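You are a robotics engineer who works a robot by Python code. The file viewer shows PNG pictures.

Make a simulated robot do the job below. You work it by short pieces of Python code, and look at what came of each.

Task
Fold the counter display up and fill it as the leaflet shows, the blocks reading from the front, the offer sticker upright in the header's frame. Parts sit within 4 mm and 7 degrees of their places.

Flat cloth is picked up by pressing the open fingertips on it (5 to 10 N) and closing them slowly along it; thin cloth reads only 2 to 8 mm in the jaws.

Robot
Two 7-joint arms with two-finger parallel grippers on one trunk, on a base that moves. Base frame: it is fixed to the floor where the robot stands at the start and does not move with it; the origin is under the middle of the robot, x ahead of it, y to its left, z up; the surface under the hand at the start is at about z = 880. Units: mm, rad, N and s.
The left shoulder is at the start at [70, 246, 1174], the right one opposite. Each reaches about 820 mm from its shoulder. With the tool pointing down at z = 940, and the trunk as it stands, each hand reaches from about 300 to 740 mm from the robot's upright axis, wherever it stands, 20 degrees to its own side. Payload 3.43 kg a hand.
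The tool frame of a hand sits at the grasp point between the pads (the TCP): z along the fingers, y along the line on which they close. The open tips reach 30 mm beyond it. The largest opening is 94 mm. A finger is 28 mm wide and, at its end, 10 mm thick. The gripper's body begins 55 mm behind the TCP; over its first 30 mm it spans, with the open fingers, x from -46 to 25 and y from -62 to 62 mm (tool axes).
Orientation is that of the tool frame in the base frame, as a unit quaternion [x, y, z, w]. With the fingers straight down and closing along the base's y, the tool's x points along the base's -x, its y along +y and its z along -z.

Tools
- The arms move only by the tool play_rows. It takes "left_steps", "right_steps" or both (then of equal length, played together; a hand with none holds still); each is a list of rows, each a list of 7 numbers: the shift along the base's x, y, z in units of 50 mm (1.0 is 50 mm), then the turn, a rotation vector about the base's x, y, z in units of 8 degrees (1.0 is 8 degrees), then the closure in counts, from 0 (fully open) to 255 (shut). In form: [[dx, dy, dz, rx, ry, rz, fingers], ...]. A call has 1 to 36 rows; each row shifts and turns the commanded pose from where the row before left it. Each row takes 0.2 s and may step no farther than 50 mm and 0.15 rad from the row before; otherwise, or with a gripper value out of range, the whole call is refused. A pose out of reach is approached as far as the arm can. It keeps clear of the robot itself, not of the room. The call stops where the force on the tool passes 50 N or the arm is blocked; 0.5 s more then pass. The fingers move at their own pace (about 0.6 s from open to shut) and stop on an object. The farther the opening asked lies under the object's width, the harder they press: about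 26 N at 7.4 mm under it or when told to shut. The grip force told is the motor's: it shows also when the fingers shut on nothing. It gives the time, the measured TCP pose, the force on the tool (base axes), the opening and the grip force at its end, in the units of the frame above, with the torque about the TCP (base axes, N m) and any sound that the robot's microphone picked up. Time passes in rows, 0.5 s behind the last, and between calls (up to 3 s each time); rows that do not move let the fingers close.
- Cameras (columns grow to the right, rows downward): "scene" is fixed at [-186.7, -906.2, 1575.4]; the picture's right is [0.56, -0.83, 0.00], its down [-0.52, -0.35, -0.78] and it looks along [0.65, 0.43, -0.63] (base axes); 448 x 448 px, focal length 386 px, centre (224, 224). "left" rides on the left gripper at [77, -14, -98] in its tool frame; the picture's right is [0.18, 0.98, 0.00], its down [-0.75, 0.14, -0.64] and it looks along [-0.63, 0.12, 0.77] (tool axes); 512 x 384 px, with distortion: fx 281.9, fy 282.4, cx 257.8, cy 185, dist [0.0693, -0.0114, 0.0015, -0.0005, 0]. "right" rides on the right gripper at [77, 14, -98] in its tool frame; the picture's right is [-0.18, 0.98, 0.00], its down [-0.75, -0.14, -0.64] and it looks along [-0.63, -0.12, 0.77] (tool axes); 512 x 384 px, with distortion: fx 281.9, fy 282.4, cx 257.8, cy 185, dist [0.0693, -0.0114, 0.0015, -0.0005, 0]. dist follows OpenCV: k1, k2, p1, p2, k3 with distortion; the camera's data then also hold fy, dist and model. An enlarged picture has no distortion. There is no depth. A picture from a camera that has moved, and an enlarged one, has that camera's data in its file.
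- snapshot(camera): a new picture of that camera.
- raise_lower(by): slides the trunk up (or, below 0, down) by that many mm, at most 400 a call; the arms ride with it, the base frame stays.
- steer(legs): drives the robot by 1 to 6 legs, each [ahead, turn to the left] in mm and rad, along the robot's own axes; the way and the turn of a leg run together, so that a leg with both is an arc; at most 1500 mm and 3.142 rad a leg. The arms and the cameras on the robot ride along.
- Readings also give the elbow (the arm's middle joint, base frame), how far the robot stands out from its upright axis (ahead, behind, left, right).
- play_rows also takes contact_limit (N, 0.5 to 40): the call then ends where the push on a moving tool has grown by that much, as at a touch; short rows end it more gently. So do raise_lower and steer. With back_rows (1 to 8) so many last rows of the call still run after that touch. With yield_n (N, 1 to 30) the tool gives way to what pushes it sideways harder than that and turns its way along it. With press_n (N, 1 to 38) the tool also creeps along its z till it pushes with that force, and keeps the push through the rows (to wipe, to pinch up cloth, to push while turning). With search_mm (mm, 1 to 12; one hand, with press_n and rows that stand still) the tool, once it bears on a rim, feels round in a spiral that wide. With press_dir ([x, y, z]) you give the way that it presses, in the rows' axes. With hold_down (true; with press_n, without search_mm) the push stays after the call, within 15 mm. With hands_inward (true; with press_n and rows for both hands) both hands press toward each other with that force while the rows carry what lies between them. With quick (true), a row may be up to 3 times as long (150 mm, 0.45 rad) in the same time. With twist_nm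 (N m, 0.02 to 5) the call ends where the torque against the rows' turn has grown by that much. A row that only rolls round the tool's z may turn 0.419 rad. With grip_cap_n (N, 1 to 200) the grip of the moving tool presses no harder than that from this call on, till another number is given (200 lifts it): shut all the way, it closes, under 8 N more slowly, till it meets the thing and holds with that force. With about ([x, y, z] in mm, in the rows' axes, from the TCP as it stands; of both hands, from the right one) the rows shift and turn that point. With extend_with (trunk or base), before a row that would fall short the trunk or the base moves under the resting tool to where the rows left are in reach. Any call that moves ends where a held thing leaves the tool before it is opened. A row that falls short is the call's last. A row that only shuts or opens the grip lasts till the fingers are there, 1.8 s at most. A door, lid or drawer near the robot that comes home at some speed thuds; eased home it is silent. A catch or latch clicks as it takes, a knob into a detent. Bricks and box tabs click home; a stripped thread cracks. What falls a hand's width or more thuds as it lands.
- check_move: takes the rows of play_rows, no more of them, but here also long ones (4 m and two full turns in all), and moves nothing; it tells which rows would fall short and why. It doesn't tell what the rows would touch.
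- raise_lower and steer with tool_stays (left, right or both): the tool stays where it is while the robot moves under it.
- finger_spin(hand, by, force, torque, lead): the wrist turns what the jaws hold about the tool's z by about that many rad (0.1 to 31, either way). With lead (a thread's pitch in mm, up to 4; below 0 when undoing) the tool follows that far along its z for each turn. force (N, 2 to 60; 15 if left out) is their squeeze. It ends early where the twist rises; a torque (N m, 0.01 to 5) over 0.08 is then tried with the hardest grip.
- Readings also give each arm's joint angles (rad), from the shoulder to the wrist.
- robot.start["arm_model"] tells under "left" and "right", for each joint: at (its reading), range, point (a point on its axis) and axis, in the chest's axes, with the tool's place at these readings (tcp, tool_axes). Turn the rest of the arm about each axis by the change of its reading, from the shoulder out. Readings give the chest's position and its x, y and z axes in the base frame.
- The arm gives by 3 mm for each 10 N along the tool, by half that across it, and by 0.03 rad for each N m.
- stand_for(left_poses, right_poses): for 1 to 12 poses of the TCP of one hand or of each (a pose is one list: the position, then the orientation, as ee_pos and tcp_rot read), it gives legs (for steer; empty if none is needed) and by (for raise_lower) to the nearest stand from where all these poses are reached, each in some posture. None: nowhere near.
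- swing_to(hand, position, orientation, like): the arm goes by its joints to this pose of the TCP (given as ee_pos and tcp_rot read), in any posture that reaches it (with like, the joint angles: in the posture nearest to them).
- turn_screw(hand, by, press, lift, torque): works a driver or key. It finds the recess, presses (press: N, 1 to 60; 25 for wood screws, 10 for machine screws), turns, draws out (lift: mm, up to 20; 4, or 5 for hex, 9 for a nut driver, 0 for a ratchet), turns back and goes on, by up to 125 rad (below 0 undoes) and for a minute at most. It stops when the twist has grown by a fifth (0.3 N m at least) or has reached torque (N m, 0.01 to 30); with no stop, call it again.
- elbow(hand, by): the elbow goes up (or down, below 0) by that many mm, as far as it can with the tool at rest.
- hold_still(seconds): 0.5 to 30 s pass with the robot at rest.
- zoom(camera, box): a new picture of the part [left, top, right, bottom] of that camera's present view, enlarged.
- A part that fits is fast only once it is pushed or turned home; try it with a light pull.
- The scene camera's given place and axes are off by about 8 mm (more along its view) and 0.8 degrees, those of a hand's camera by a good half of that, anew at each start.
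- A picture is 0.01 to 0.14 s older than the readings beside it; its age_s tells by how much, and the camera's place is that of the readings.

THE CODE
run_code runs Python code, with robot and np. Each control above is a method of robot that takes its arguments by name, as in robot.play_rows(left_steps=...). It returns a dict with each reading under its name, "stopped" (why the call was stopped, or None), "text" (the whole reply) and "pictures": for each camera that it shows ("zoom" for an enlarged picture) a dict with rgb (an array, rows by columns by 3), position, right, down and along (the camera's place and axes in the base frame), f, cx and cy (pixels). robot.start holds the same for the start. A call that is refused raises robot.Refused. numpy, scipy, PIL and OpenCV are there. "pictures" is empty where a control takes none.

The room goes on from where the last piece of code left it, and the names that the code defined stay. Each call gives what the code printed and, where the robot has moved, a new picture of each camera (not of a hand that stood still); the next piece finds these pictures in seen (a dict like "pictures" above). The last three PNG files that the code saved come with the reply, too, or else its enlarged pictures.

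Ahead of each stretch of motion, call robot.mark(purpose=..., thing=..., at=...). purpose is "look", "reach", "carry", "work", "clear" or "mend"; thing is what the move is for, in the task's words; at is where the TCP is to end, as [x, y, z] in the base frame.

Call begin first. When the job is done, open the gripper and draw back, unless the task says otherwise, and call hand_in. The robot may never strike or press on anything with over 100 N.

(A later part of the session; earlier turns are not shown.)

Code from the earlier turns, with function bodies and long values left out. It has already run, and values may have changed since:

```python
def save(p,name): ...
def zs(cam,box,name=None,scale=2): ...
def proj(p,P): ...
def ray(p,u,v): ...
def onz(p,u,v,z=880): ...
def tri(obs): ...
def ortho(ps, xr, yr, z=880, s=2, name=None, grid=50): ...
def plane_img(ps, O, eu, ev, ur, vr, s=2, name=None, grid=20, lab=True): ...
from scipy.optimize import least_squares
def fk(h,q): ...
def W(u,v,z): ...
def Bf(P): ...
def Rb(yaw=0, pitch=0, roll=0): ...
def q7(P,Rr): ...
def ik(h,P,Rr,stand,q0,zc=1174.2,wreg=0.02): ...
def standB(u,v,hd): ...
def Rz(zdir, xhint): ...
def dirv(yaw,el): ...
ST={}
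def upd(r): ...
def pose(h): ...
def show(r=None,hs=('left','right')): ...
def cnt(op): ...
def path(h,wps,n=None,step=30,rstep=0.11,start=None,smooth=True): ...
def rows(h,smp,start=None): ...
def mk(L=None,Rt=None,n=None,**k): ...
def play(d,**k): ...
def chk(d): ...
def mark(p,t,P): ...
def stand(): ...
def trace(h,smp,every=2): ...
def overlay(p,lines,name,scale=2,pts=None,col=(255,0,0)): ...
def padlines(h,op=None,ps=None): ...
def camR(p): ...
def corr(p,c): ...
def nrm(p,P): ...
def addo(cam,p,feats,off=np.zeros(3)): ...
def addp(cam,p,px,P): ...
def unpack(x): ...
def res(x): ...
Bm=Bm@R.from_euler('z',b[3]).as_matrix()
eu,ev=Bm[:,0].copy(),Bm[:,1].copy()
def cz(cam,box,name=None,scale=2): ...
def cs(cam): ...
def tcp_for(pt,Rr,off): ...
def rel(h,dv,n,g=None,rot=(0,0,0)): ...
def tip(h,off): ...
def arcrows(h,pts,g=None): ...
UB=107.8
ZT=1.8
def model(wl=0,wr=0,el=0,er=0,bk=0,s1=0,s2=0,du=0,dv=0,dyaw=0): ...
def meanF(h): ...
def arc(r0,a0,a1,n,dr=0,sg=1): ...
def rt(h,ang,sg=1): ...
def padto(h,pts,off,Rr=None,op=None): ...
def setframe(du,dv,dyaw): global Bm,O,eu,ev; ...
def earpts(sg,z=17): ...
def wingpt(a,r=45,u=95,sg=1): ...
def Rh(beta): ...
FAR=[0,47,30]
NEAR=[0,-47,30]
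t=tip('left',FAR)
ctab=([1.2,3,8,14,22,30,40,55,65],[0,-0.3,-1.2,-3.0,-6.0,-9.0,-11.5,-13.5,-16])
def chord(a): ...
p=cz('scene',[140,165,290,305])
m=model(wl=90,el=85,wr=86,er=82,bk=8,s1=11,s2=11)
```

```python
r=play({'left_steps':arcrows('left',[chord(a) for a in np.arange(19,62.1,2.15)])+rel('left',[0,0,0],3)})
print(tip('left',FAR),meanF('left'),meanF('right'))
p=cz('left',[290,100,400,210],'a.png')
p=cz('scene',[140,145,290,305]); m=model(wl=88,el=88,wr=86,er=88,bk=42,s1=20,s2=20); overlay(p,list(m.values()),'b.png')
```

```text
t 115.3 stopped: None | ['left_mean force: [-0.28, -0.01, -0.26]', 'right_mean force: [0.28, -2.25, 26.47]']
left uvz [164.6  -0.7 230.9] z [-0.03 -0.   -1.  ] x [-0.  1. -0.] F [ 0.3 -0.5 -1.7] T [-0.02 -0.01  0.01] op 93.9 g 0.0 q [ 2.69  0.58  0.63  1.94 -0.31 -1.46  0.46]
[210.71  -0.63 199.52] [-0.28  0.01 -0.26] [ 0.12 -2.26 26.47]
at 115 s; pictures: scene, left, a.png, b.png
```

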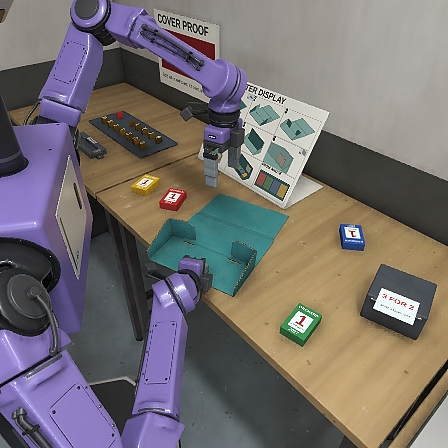

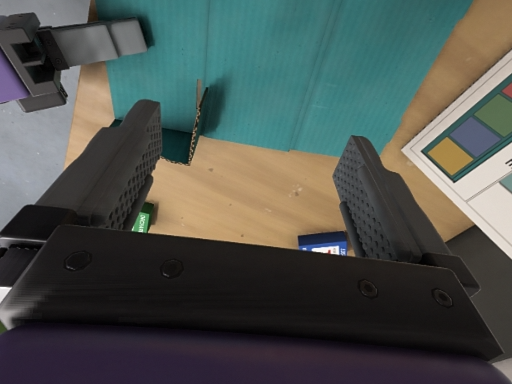

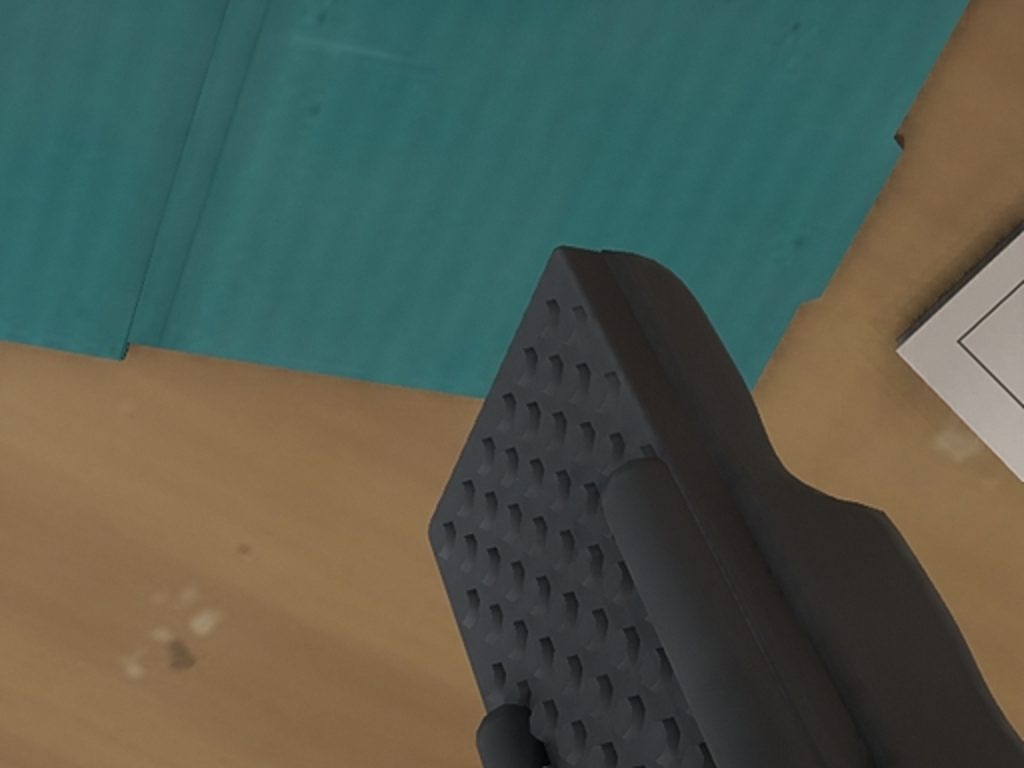

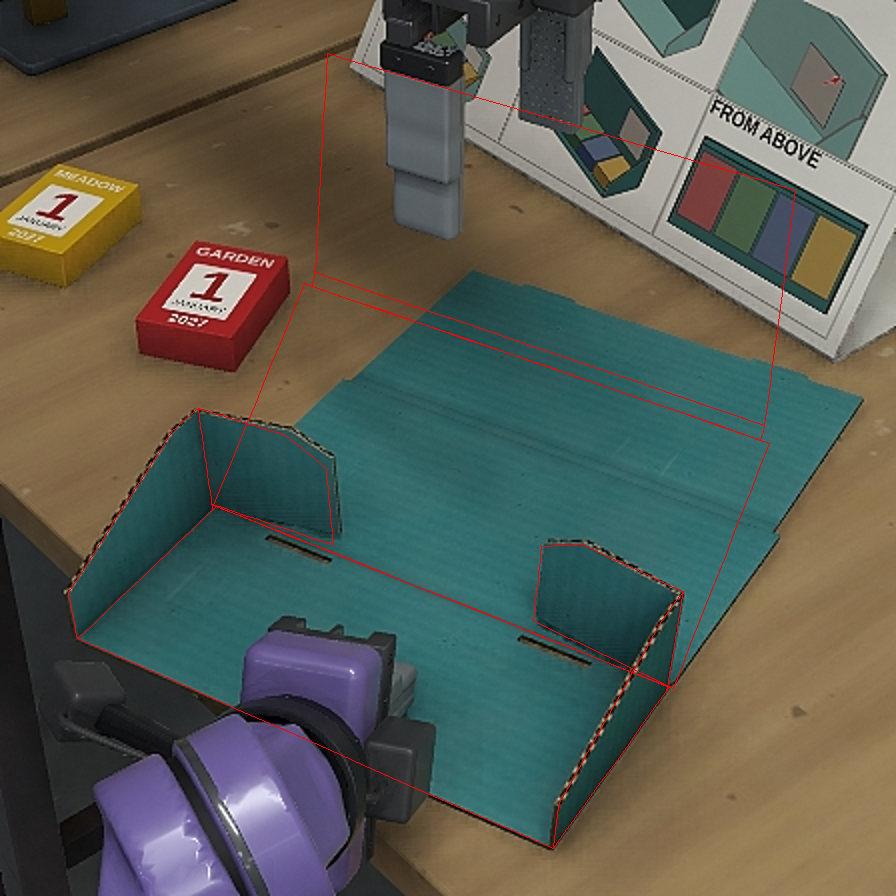

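```python
p=cz('scene',[190,180,300,290]); m=model(wl=88,el=82,wr=86,er=82); overlay(p,list(m.values()),'a.png')
p=cz('left',[200,0,500,225]); overlay(p,list(m.values()),'b.png')
```

```text
at 115 s; pictures: a.png, b.png
```

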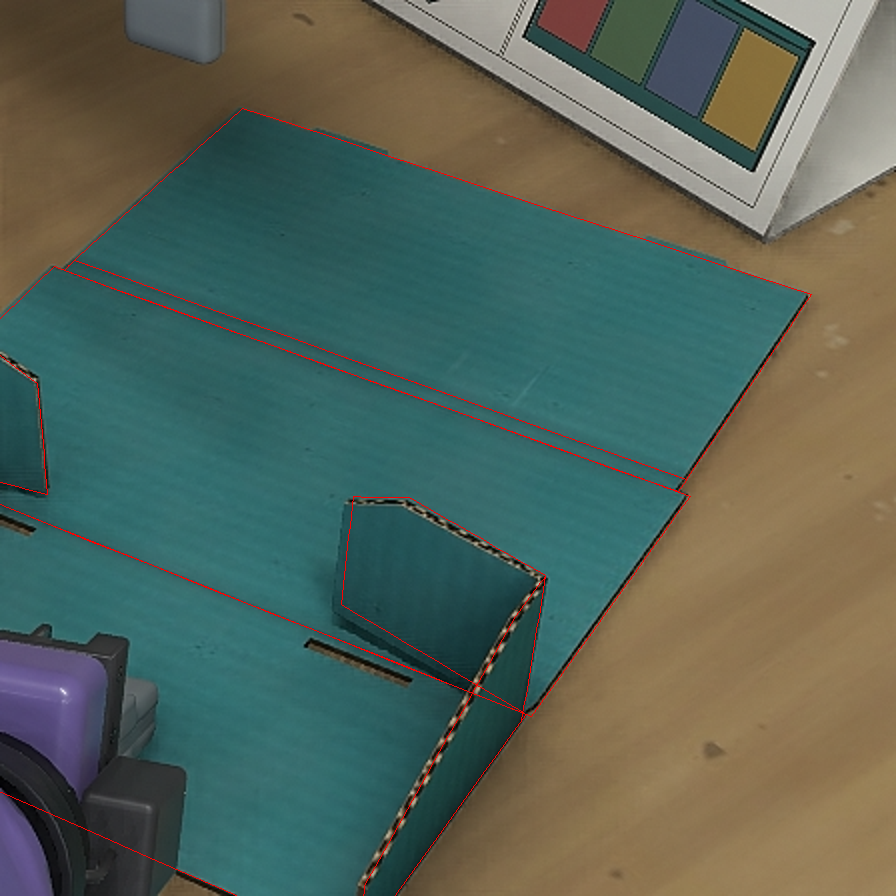

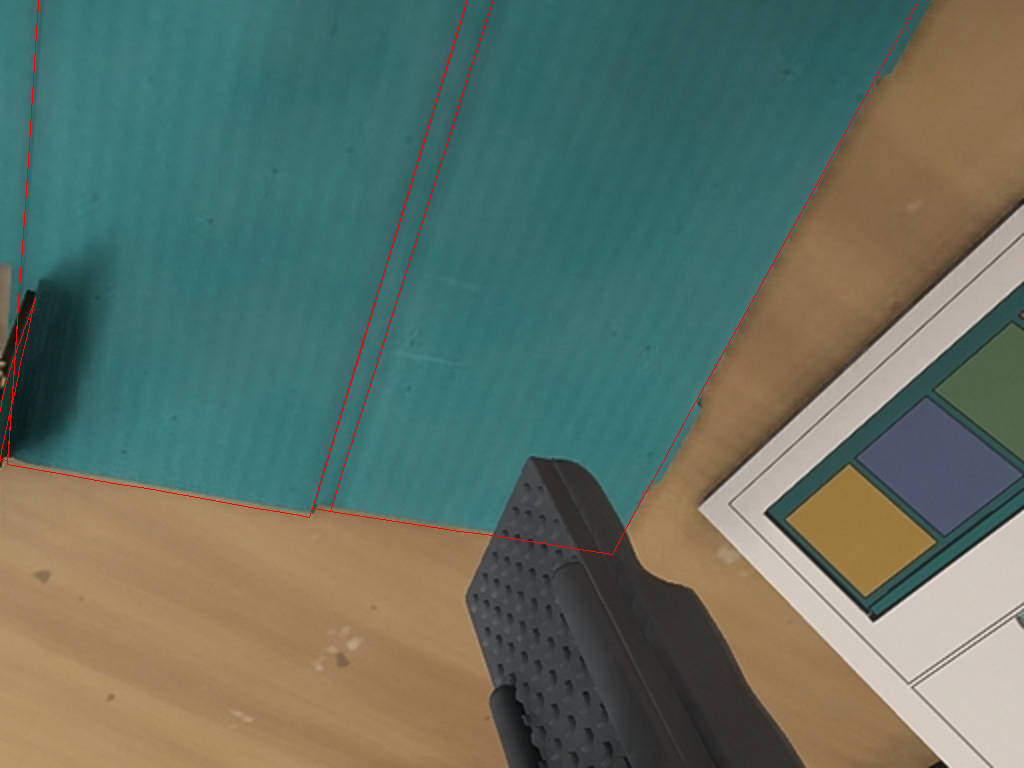

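```python
RH=Rh(2.5)
wp=padto('left',[(320,0,90),(353,0,20),(353.5,0,3)],FAR,RH,94)
mark('mend','header',wp[-1][0])
r=play(mk(L=wp,n=10)); print(tip('left',FAR),tip('left',NEAR))
r=play({'left_steps':rel('left',[0,0,-8],9)},contact_limit=4)
t=tip('left',FAR); print(t,tip('left',NEAR))
r=play({'left_steps':rel('left',[0,0,-1.2],1)+rel('left',[346.2-t[0],0,0],4)+rel('left',[0,0,0],4)})
print(tip('left',FAR),tip('left',NEAR),meanF('left'))
p=cz('left',[290,100,400,210],'a.png')
```

```text
t 117.8 stopped: None | []
left uvz [ 3.075e+02 -2.000e-01  3.700e+01] z [-0.051  0.002 -0.999] x [0. 1. 0.] F [-0.1 -0.3 -0.3] T [ 0.01  0.02 -0.01] op 93.9 g 0.0 q [ 2.13  0.65  0.55  1.58 -0.66 -1.17  0.08]
[ 3.5292e+02 -1.2000e-01  4.6500e+00] [ 2.5905e+02 -1.1000e-01  9.4300e+00]
t 119.9 stopped: stopped in row 8 (left hand): the force on the tool changed by as much as was asked; the commanded pose now lies on the row's line, as far along as the tool got | []
left uvz [ 3.074e+02 -2.000e-01  3.300e+01] z [-0.048 -0.001 -0.999] x [ 0.  1. -0.] F [ 0.3 -0.9  0.3] T [-0.   -0.03  0.  ] op 93.9 g 0.1 q [ 2.13  0.65  0.54  1.58 -0.67 -1.15  0.08]
[ 3.5291e+02 -2.0000e-01  7.7000e-01] [ 2.5902e+02 -1.8000e-01  5.3000e+00]
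t 121.8 stopped: None | ['left_mean force: [3.41, -0.16, 2.11]', 'right_mean force: [-0.74, -2.04, 27.47]']
left uvz [303.1   1.1  32.7] z [-0.041  0.    -0.999] x [0. 1. 0.] F [ 4.  -0.8  1.5] T [ 0.02 -0.24 -0.01] op 93.9 g 0.0 q [ 2.14  0.65  0.53  1.6  -0.68 -1.13  0.1 ]
[348.82   1.13   0.8 ] [254.9    1.15   4.65] [ 3.39 -0.4   2.11]
at 122 s; pictures: scene, left, a.png
```

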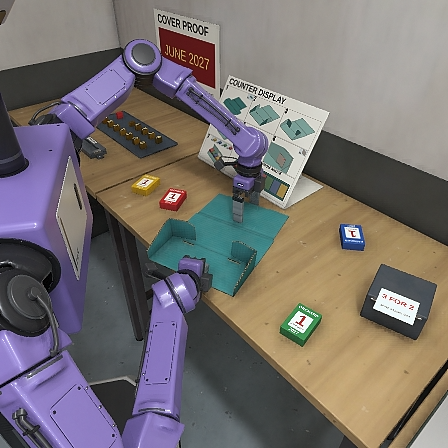

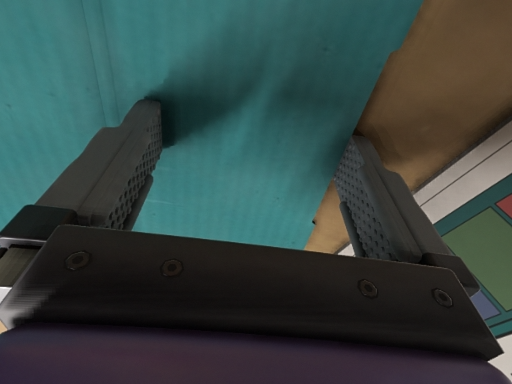

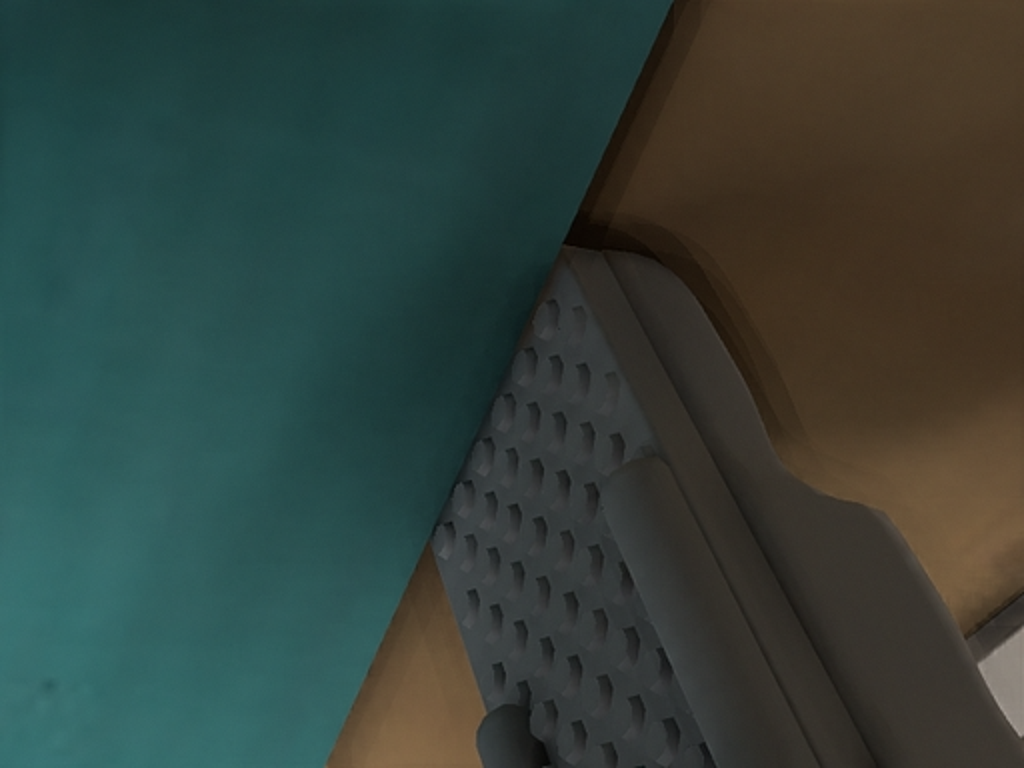

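```python
mark('work','raise the header and back',tcp_for((285,0,104),RH,FAR))
r=play({'left_steps':rel('left',[0,0,-0.8],1)+rel('left',[-1.3,0,0],1)+rel('left',[0,0,0],3)})
print(tip('left',FAR),meanF('left'))
def harc(a0,a1,n,r0=115.6,dr=0):
    t=np.radians(np.linspace(a0,a1,n+1)); rr=r0+np.linspace(0,dr,n+1)
    return [(a*np.cos(b),0,a*np.sin(b)) for a,b in zip(rr,t)]
def rth(ang):
    F=meanF('left'); a=np.radians(ang); return round(F[0]*np.cos(a)+F[2]*np.sin(a),2),round(-F[0]*np.sin(a)+F[2]*np.cos(a),2)
r=play({'left_steps':arcrows('left',harc(-1.2,15,8,dr=-0.4))+rel('left',[0,0,0],3)})
print(tip('left',FAR),meanF('left'),rth(15))
if rth(15)[0]>3:
    r=play({'left_steps':arcrows('left',harc(15,35,8,dr=-0.2 if rth(15)[0]>6 else -0.8))+rel('left',[0,0,0],3)})
    print(tip('left',FAR),meanF('left'),rth(35))
p=cz('left',[290,100,400,210],'a.png')
p=cz('scene',[190,160,310,290]); m=model(wl=88,el=82,wr=86,er=82,s1=15,s2=20); overlay(p,list(m.values()),'b.png')
```

```text
t 122.9 stopped: None | ['left_mean force: [4.37, -0.12, 3.54]', 'right_mean force: [-0.6, -1.9, 27.22]']
left uvz [302.9   1.2  32.5] z [-0.038 -0.003 -0.999] x [ 0.  1. -0.] F [2.8 0.3 3.7] T [ 0.01 -0.3  -0.03] op 93.9 g 0.1 q [ 2.14  0.65  0.53  1.61 -0.69 -1.13  0.1 ]
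[348.71   1.06   0.72] [ 4.35 -0.42  3.54]
t 125.2 stopped: None | ['left_mean force: [8.04, 0.62, 1.22]', 'right_mean force: [-2.58, -2.04, 28.08]']
left uvz [ 2.979e+02 -1.000e-01  6.330e+01] z [-0.038 -0.    -0.999] x [-0.  1. -0.] F [7.7 0.4 1. ] T [-0.04 -0.32 -0.02] op 93.9 g 0.2 q [ 2.23  0.65  0.52  1.64 -0.64 -1.19  0.12]
[3.4371e+02 2.0000e-02 3.1530e+01] [8.06 0.06 1.22] (np.float64(8.1), np.float64(-0.91))
t 127.5 stopped: None | ['left_mean force: [7.03, 0.88, 3.21]', 'right_mean force: [-1.95, -2.41, 27.49]']
left uvz [281.8  -0.6 100.4] z [-0.037  0.001 -0.999] x [-0.  1.  0.] F [7.  0.4 3.4] T [ 0.   -0.4   0.01] op 93.9 g 0.2 q [ 2.32  0.66  0.53  1.7  -0.6  -1.26  0.19]
[327.69  -0.42  68.69] [7.07 0.39 3.21] (np.float64(7.63), np.float64(-1.43))
at 128 s; pictures: scene, left, a.png, b.png
```

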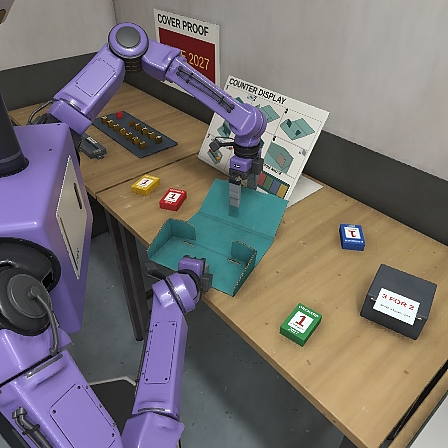

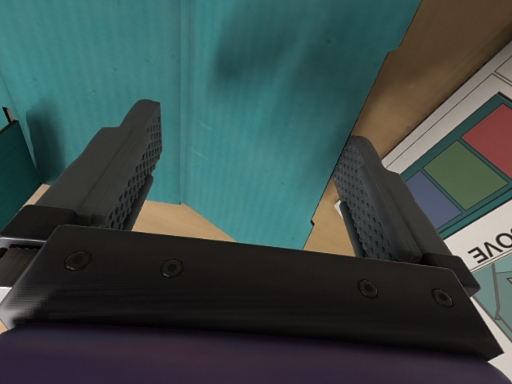

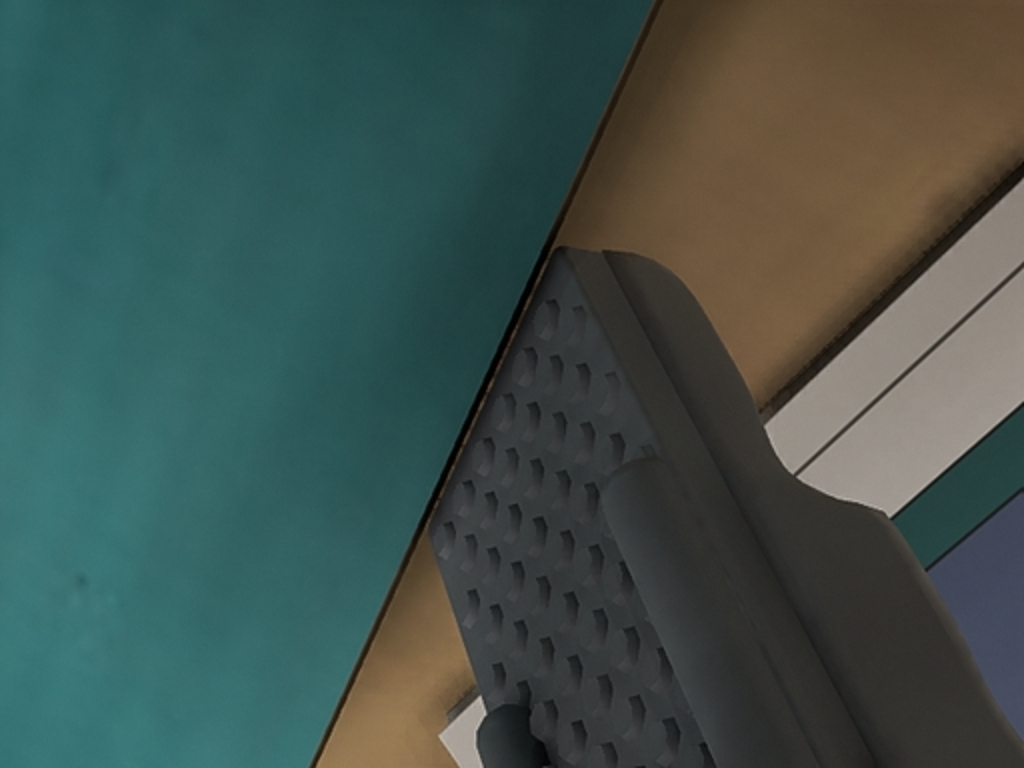

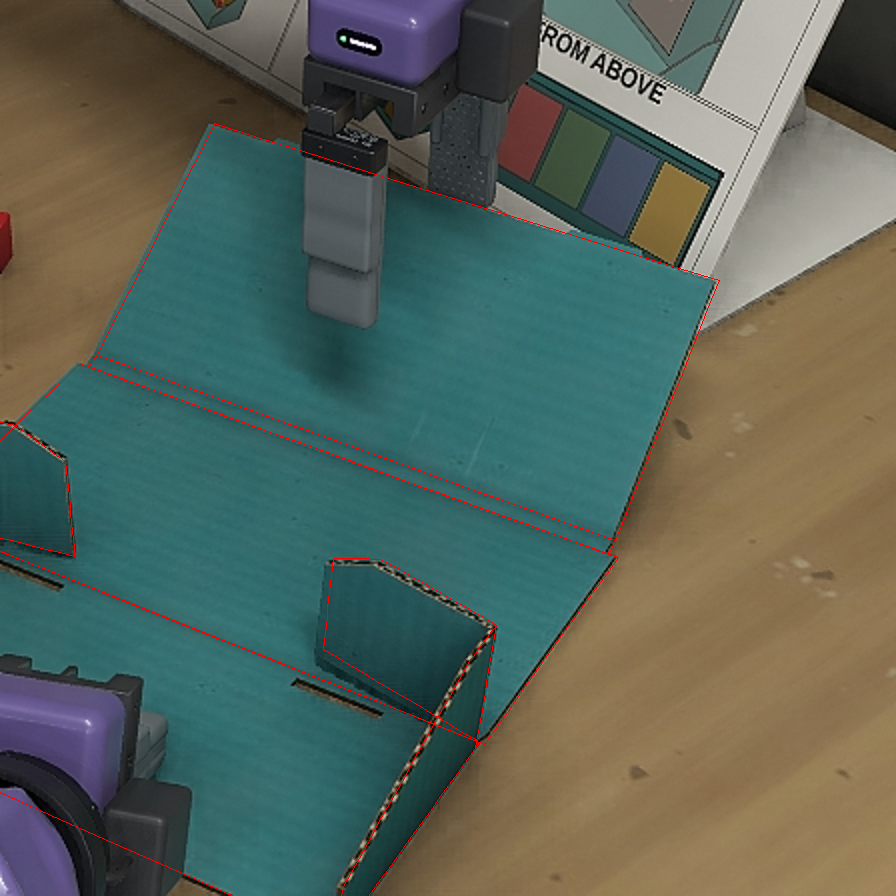

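```python
r=play({'left_steps':arcrows('left',harc(35,70,12,dr=-0.3))+rel('left',[0,0,0],3)})
print(tip('left',FAR),meanF('left'),rth(70))
p=cz('left',[290,100,400,210],'a.png')
p=cz('scene',[190,160,310,290]); m=model(wl=88,el=82,wr=86,er=82,s1=35,s2=35); overlay(p,list(m.values()),'b.png')
```

```text
t 130.6 stopped: None | ['left_mean force: [4.53, -0.4, 7.07]', 'right_mean force: [-0.31, -1.94, 26.79]']
left uvz [225.5  -0.3 143.7] z [-0.031 -0.002 -1.   ] x [ 0.  1. -0.] F [5.5 0.2 6.9] T [ 0.   -0.51  0.01] op 93.9 g 0.0 q [ 2.48  0.62  0.54  1.87 -0.53 -1.29  0.31]
[271.55  -0.33 112.25] [ 4.49 -0.71  7.07] (np.float64(8.18), np.float64(-1.8))
at 131 s; pictures: scene, left, a.png, b.png
```

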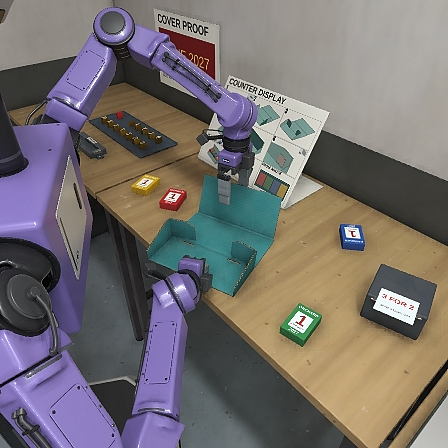

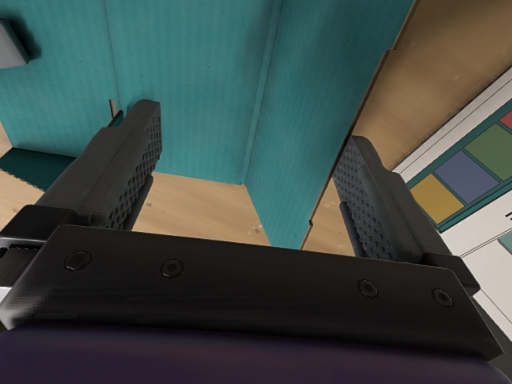

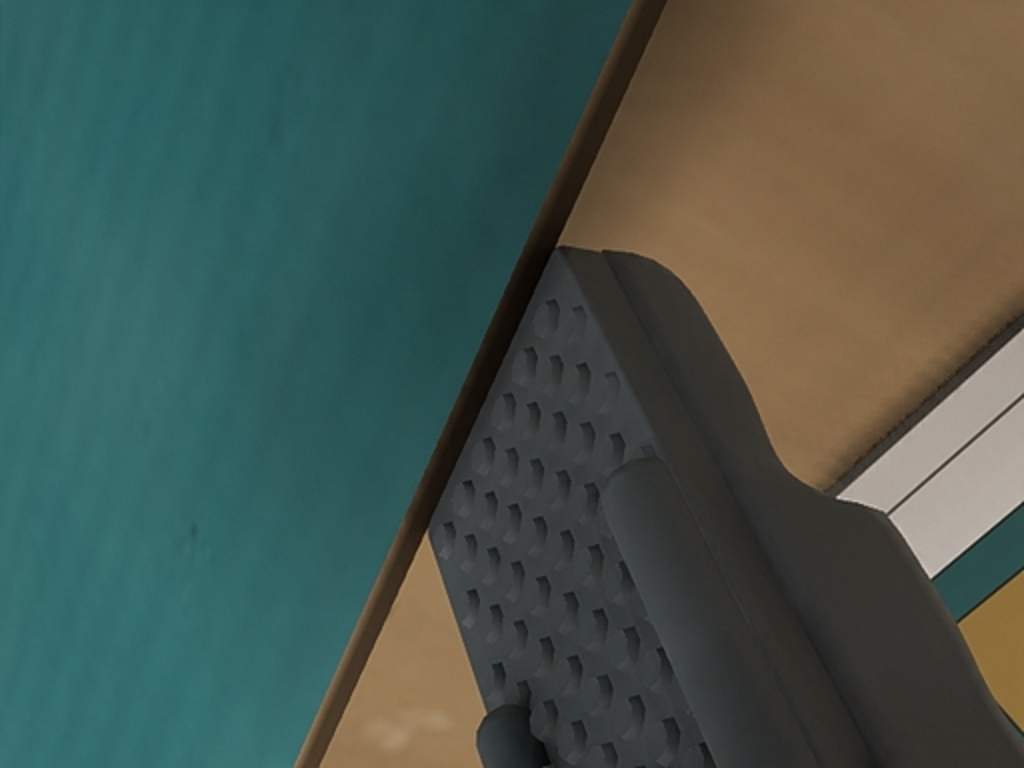

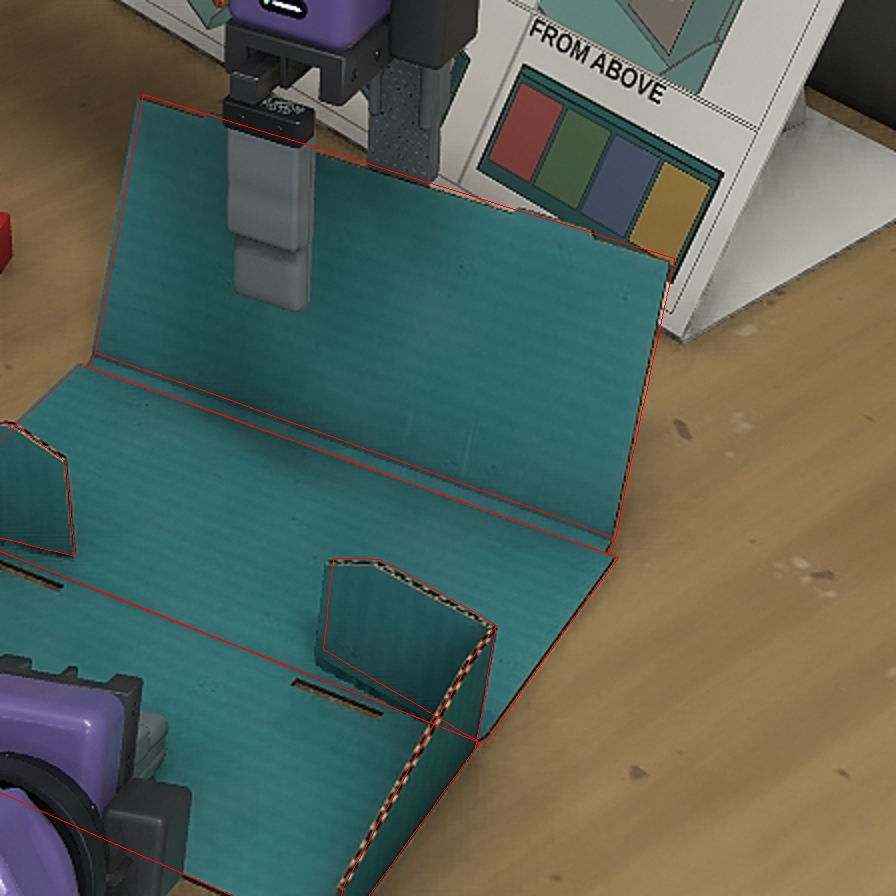

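```python
r=play({'left_steps':arcrows('left',harc(70,90,6,dr=-0.2))+arcrows('left',harc(90,55,7,dr=0.6))+rel('left',[0,0,0],3)})
print(tip('left',FAR),meanF('left'),rth(55))
r=play({'left_steps':rel('left',[14,0,5],2)+rel('left',[24,0,-8],2)})
print(tip('left',FAR))
p=cz('scene',[190,160,310,290]); overlay(p,[model(s1=a/2,s2=a/2)['head'] for a in (20,30,40)]+[model()['back']],'b.png')
```

```text
t 133.9 stopped: None | ['left_mean force: [3.7, 0.06, 5.07]', 'right_mean force: [-0.81, -1.81, 27.37]']
left uvz [252.1   0.8 129.6] z [-0.037 -0.002 -0.999] x [ 0.  1. -0.] F [3.4 0.1 5. ] T [ 0.02 -0.36  0.01] op 93.9 g 0.0 q [ 2.43  0.64  0.53  1.8  -0.55 -1.29  0.25]
[298.01   0.72  97.89] [ 3.7  -0.2   5.07] (np.float64(6.28), np.float64(-0.12))
t 135.3 stopped: None | []
left uvz [289.    0.9 123.3] z [-0.051 -0.001 -0.999] x [ 0.  1. -0.] F [-0.5 -0.2  0.9] T [0.02 0.01 0.  ] op 93.9 g 0.1 q [ 2.36  0.66  0.54  1.67 -0.52 -1.34  0.17]
[334.45   0.88  90.94]
at 135 s; pictures: scene, left, b.png
```

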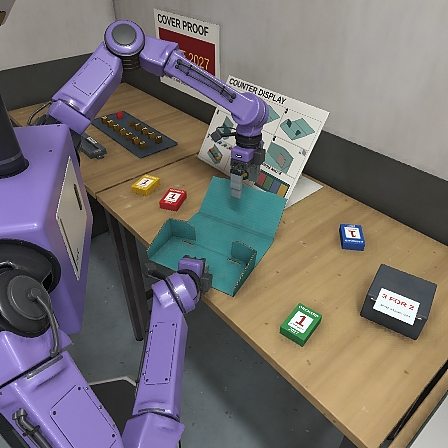

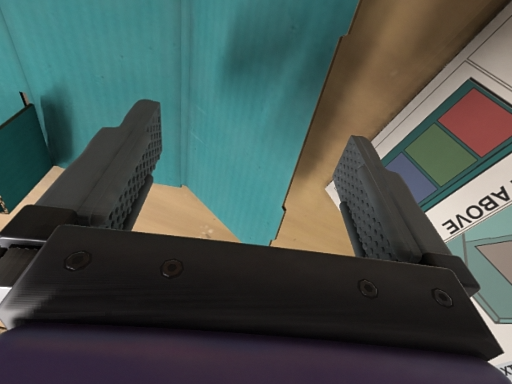

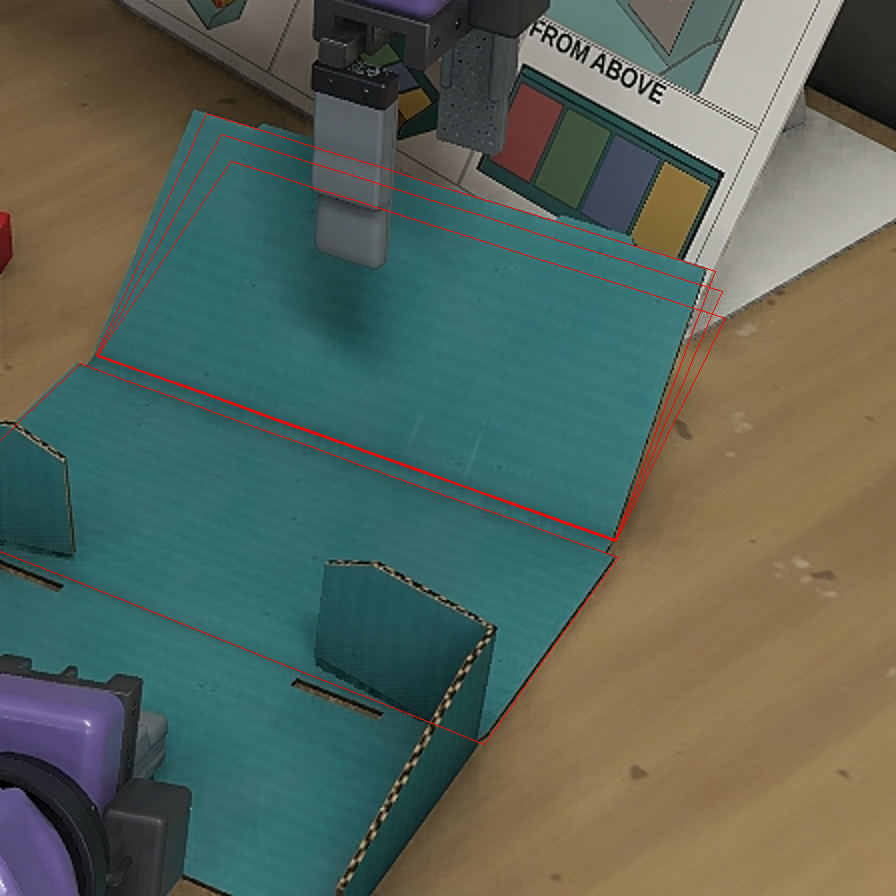

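```python
def e_(a): a=np.radians(a); return np.array([np.cos(a),0,np.sin(a)])
def hp(t1,fold,r,n=2.0):
    return np.array([UB,0,ZT])+118.5*e_(t1)+7*e_(t1+fold/2)+r*e_(t1+fold)+n*e_(t1+fold-90)
R00=Rh(0); dep=np.array([0,0,52.])
wp=padto('left',[(330,0,60),tuple(hp(0,43,115.6)-dep+[5,0,0])],FAR,R00,94)
mark('reach','header',wp[-1][0])
r=play(mk(L=wp,n=4)); print(tip('left',FAR))
pts=[hp(0,43,115.6)-dep,hp(0.5,52,115.6)-dep,hp(4,62,115.6)-dep,hp(12,67,115.6)-dep,hp(22,68,63.6),hp(40,66,63.6),hp(60,64,63.6)]
print(np.round(pts))
wp=padto('left',pts,FAR,R00,94)
mark('work','fold the back up',wp[-1][0])
d=mk(L=wp,step=11); d['left_steps']+=rel('left',[0,0,0],3)
if np.linalg.norm(ST['left_wrist_force'])<2.5: r=play(d)
print(tip('left',FAR),meanF('left'),meanF('right'))
p=cz('scene',[140,145,290,305]); m=model(wl=88,el=85,wr=86,er=85,bk=60,s1=32,s2=32); overlay(p,list(m.values()),'b.png')
```

```text
t 136.7 stopped: None | []
left uvz [276.5  -0.   60.5] z [ 0.003 -0.    -1.   ] x [ 0.  1. -0.] F [ 0.5 -0.7  0.6] T [-0.02 -0.01  0.  ] op 93.9 g 0.0 q [ 2.26  0.63  0.51  1.73 -0.72 -1.13  0.21]
[ 3.2363e+02 -3.0000e-02  3.0630e+01]
[[319.   0.  30.]
 [305.   0.  44.]
 [281.   0.  67.]
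 [253.   0.  93.]
 [224.   0. 116.]
 [185.   0. 146.]
 [133.   0. 165.]]
t 141.8 stopped: None | ['left_mean force: [1.52, -0.24, 0.51]', 'right_mean force: [0.03, -1.59, 27.49]']
left uvz [ 87.2   1.7 195.5] z [ 0.003 -0.    -1.   ] x [ 0.  1. -0.] F [ 1.3 -0.8  0.6] T [-0.02 -0.05 -0.03] op 93.9 g 0.1 q [ 2.7   0.46  0.71  2.12 -0.38 -1.26  0.61]
[134.3    1.73 165.63] [ 1.5  -0.35  0.51] [-0.08 -1.59 27.49]
at 142 s; pictures: scene, left, b.png
```

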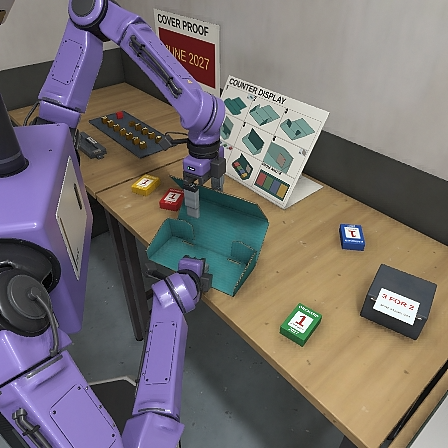

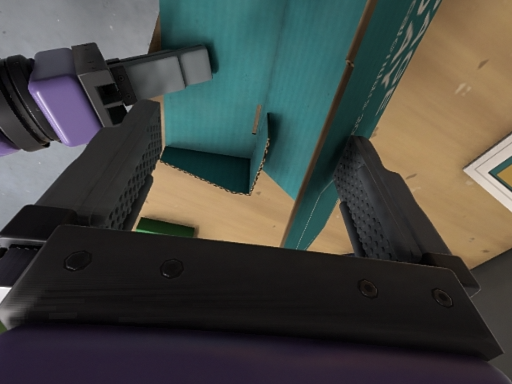

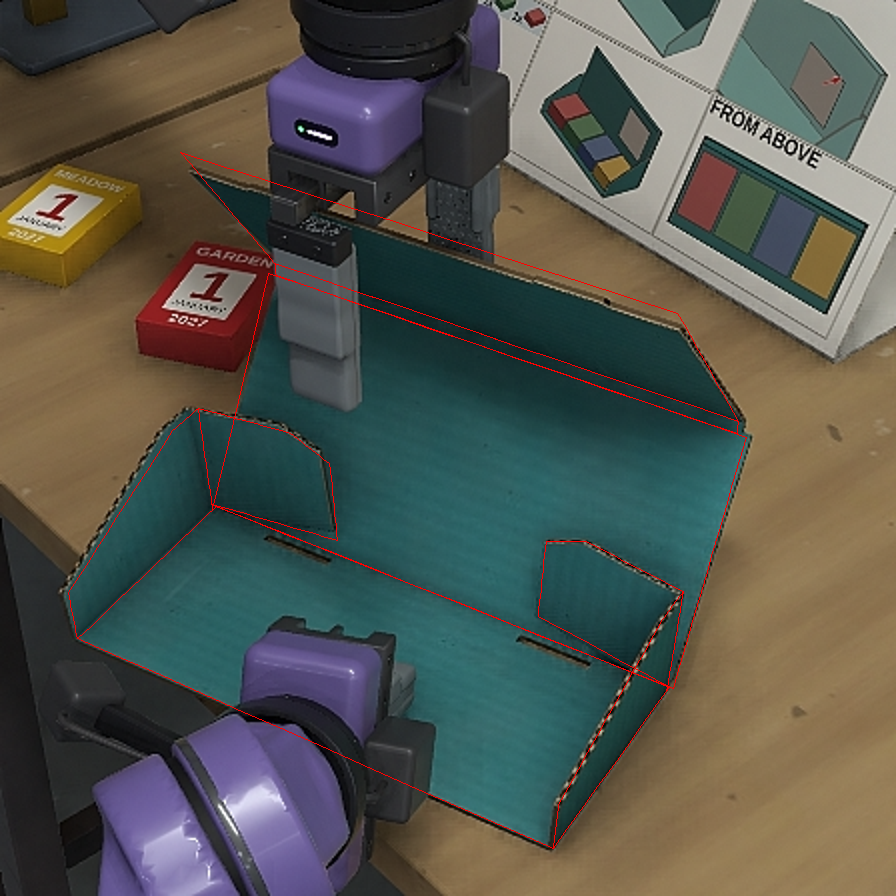

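```python
def fitang(p,ob,x0):
    def f(x):
        m=model(bk=x[0],s1=x[2],s2=x[1]-x[2]); out=[]
        for (k,i),px in ob: out+=list(proj(p,m[k][i])-np.array(px)/2)
        return out+[(x[2]-x[1]/2)*0.03]
    s=least_squares(f,x0); return np.round(s.x,1),np.round(s.fun,1)
x,e=fitang(p,[(('head',2),(683,329)),(('head',1),(193,171)),(('back',2),(747,440))],[60,64,32]); print(x,e)
t=tip('left',FAR); S2_=hp(x[0],x[1],0,0); print(S2_,(t-S2_)@e_(x[0]+x[1]),(t-S2_)@e_(x[0]+x[1]-90))
```

```text
[ 57.8  69.4 -43.5] [ 0.   0.4 -0.8 -0.8  1.4 -1.8 -2.3]
[170.640503     0.         109.06722774] 67.02537630287884 5.251504166459834
at 142 s; pictures: none, as the robot has not moved
```

```python
pz=cz('scene',[245,190,285,240]); 
def fitang(p,ob,x0,w=0.3):
    def f(x):
        m=model(bk=x[0],s1=x[2],s2=x[1]-x[2]); out=[]
        for (k,i),px in ob: out+=list(proj(p,m[k][i])-np.array(px)/2)
        return out+[(x[2]-x[1]/2)*w]
    s=least_squares(f,x0); return np.round(s.x,1),np.round(s.fun,1)
x,e=fitang(p,[(('head',2),(683,329)),(('head',1),(193,171)),(('back',2),(747,440))],[60,64,32]); print(x,e)
m=model(bk=x[0],s1=x[2],s2=x[1]-x[2]); overlay(pz,[m[k] for k in('back','spine','head')],'a.png')
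pl2=cz('left',[230,0,470,260]); overlay(pl2,[m[k] for k in('back','spine','head')],'b.png')
save(pz,'c.png')
```

```text
[54.1 73.3 35.5] [-0.4  0.1 -1.5 -1.1  4.  -1.9 -0.3]
at 142 s; pictures: a.png, b.png, c.png
```

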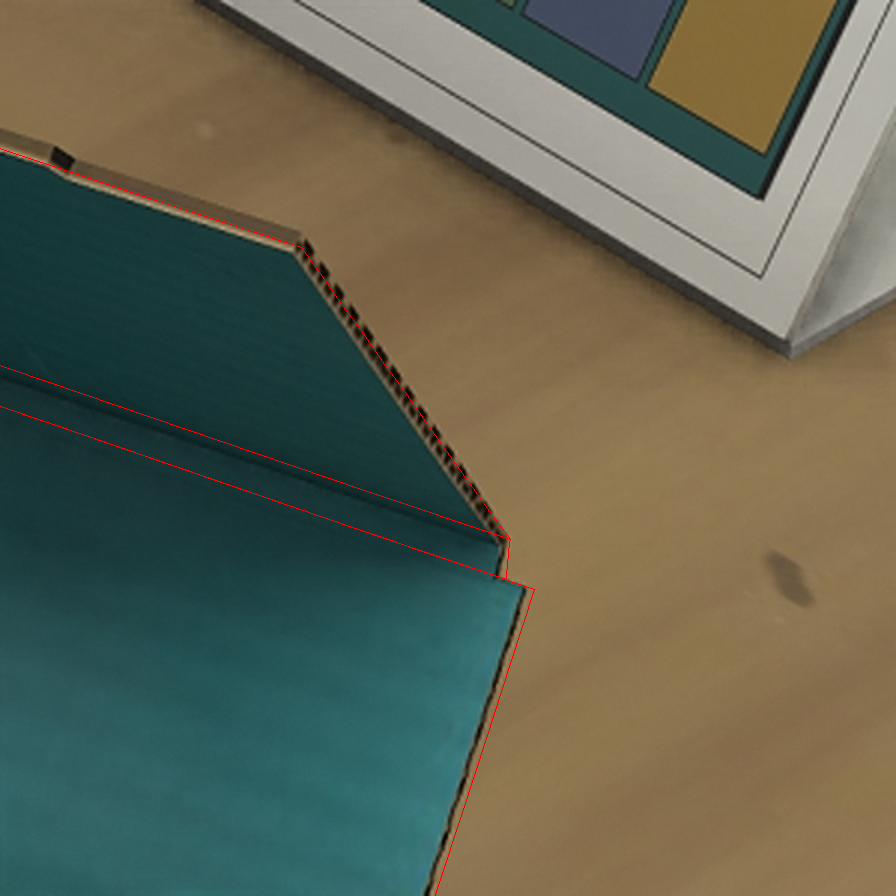

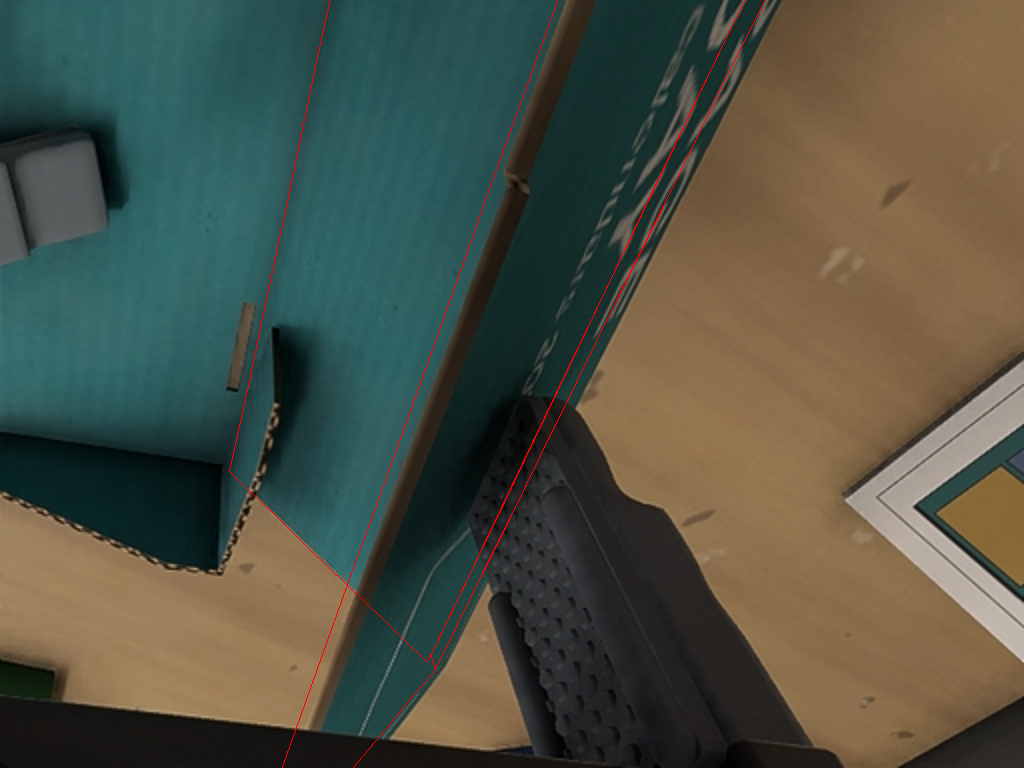

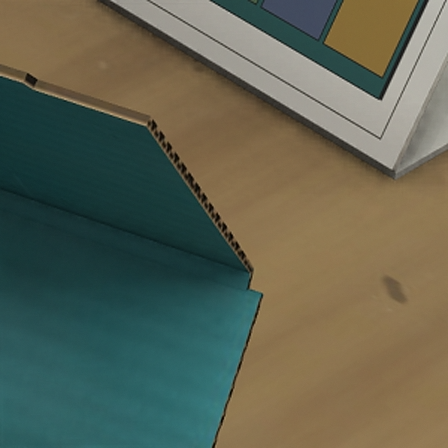

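```python
wp=[(tcp_for(hp(t1,f,71.5,2.5),Rh(bb),FAR),Rh(bb),94) for t1,f,bb in((63,69.5,0),(72,69.5,0),(81,70,3),(87,72,12),(90,76,22))]
mark('work','fold the back up and the header over',wp[-1][0])
d=mk(L=wp,step=9,rstep=0.06); d['left_steps']+=rel('left',[0,0,0],3); c=chk(d)
if 'every row' in c['text']: r=play(d)
print(tip('left',FAR),tip('left',NEAR),meanF('left'),meanF('right'))
p=cz('scene',[140,165,280,305]); m=model(wl=83,el=88,wr=86,er=88,bk=90,s1=38,s2=38); overlay(p,list(m.values()),'b.png')
```

```text
17 rows: every row is in reach
t 145.3 stopped: None | ['left_mean force: [0.31, 0.11, 1.61]', 'right_mean force: [-0.81, -2.18, 27.0]']
left uvz [  1.5  -2.1 190.5] z [-0.376  0.004 -0.926] x [0. 1. 0.] F [0.3 0.8 1.2] T [ 0.02 -0.07  0.01] op 93.9 g 0.1 q [ 2.52  0.55  0.86  2.14 -0.17 -1.19  0.55]
[ 33.79  -2.06 145.02] [-53.3   -1.96 180.39] [0.32 0.09 1.61] [-0.96 -2.12 27.  ]
at 145 s; pictures: scene, left, b.png
```

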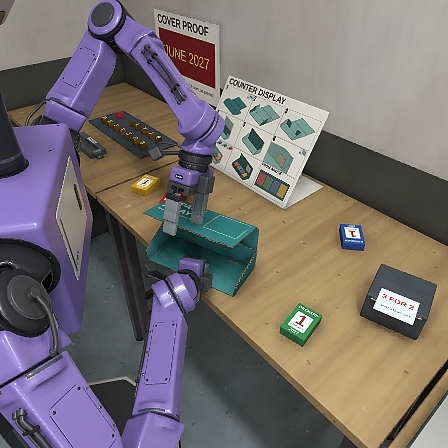

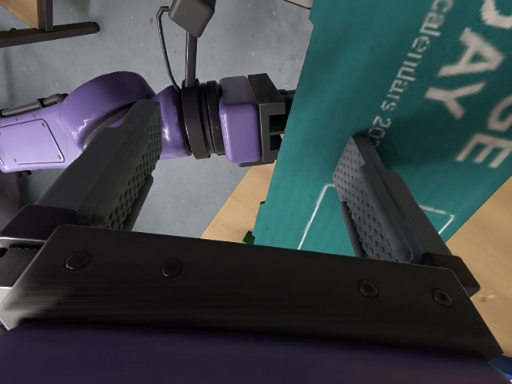

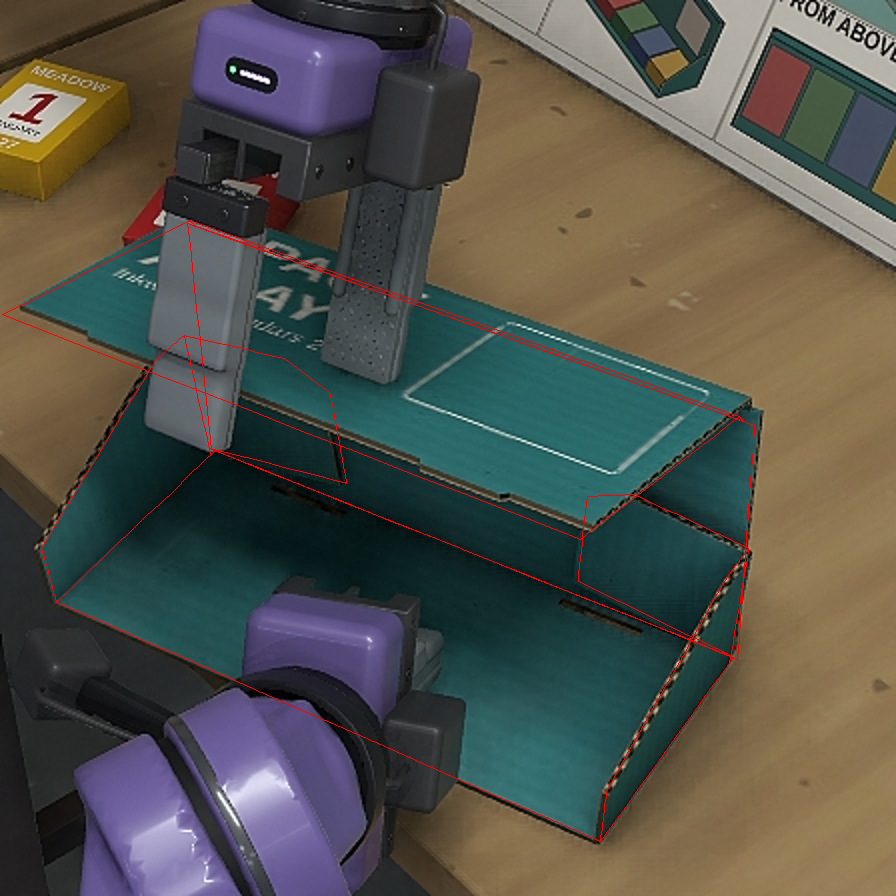

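```python
x,e=fitang(p,[(('head',2),(590,529)),(('head',1),(21,310)),(('back',2),(758,414))],[86,80,40]); print(x,e)
t=tip('left',FAR); S2_=hp(x[0],x[1],0,0); print(S2_,(t-S2_)@e_(x[0]+x[1]),(t-S2_)@e_(x[0]+x[1]-90))
pzs=[p,cz('scene',[190,195,265,270]),cz('scene',[140,180,215,255])]
Oh=W(*hp(x[0],x[1],0,1.8)); plane_img(pzs,Oh,-(Bm@e_(x[0]+x[1])),ev,(-130,15),(-140,140),s=4,name='a.png',grid=10)
pl2=cz('left',[240,0,512,260]); m=model(bk=x[0],s1=x[2],s2=x[1]-x[2]); overlay(pl2,[m[k] for k in('back','spine','head')],'b.png')
```

```text
[86.4 80.5 39. ] [ 0.9  0.7 -2.2 -0.7  3.   0.4 -0.4]
[111.0621999    0.         125.68224538] 79.64419300646097 1.3206631306414973
at 145 s; pictures: a.png, b.png
```

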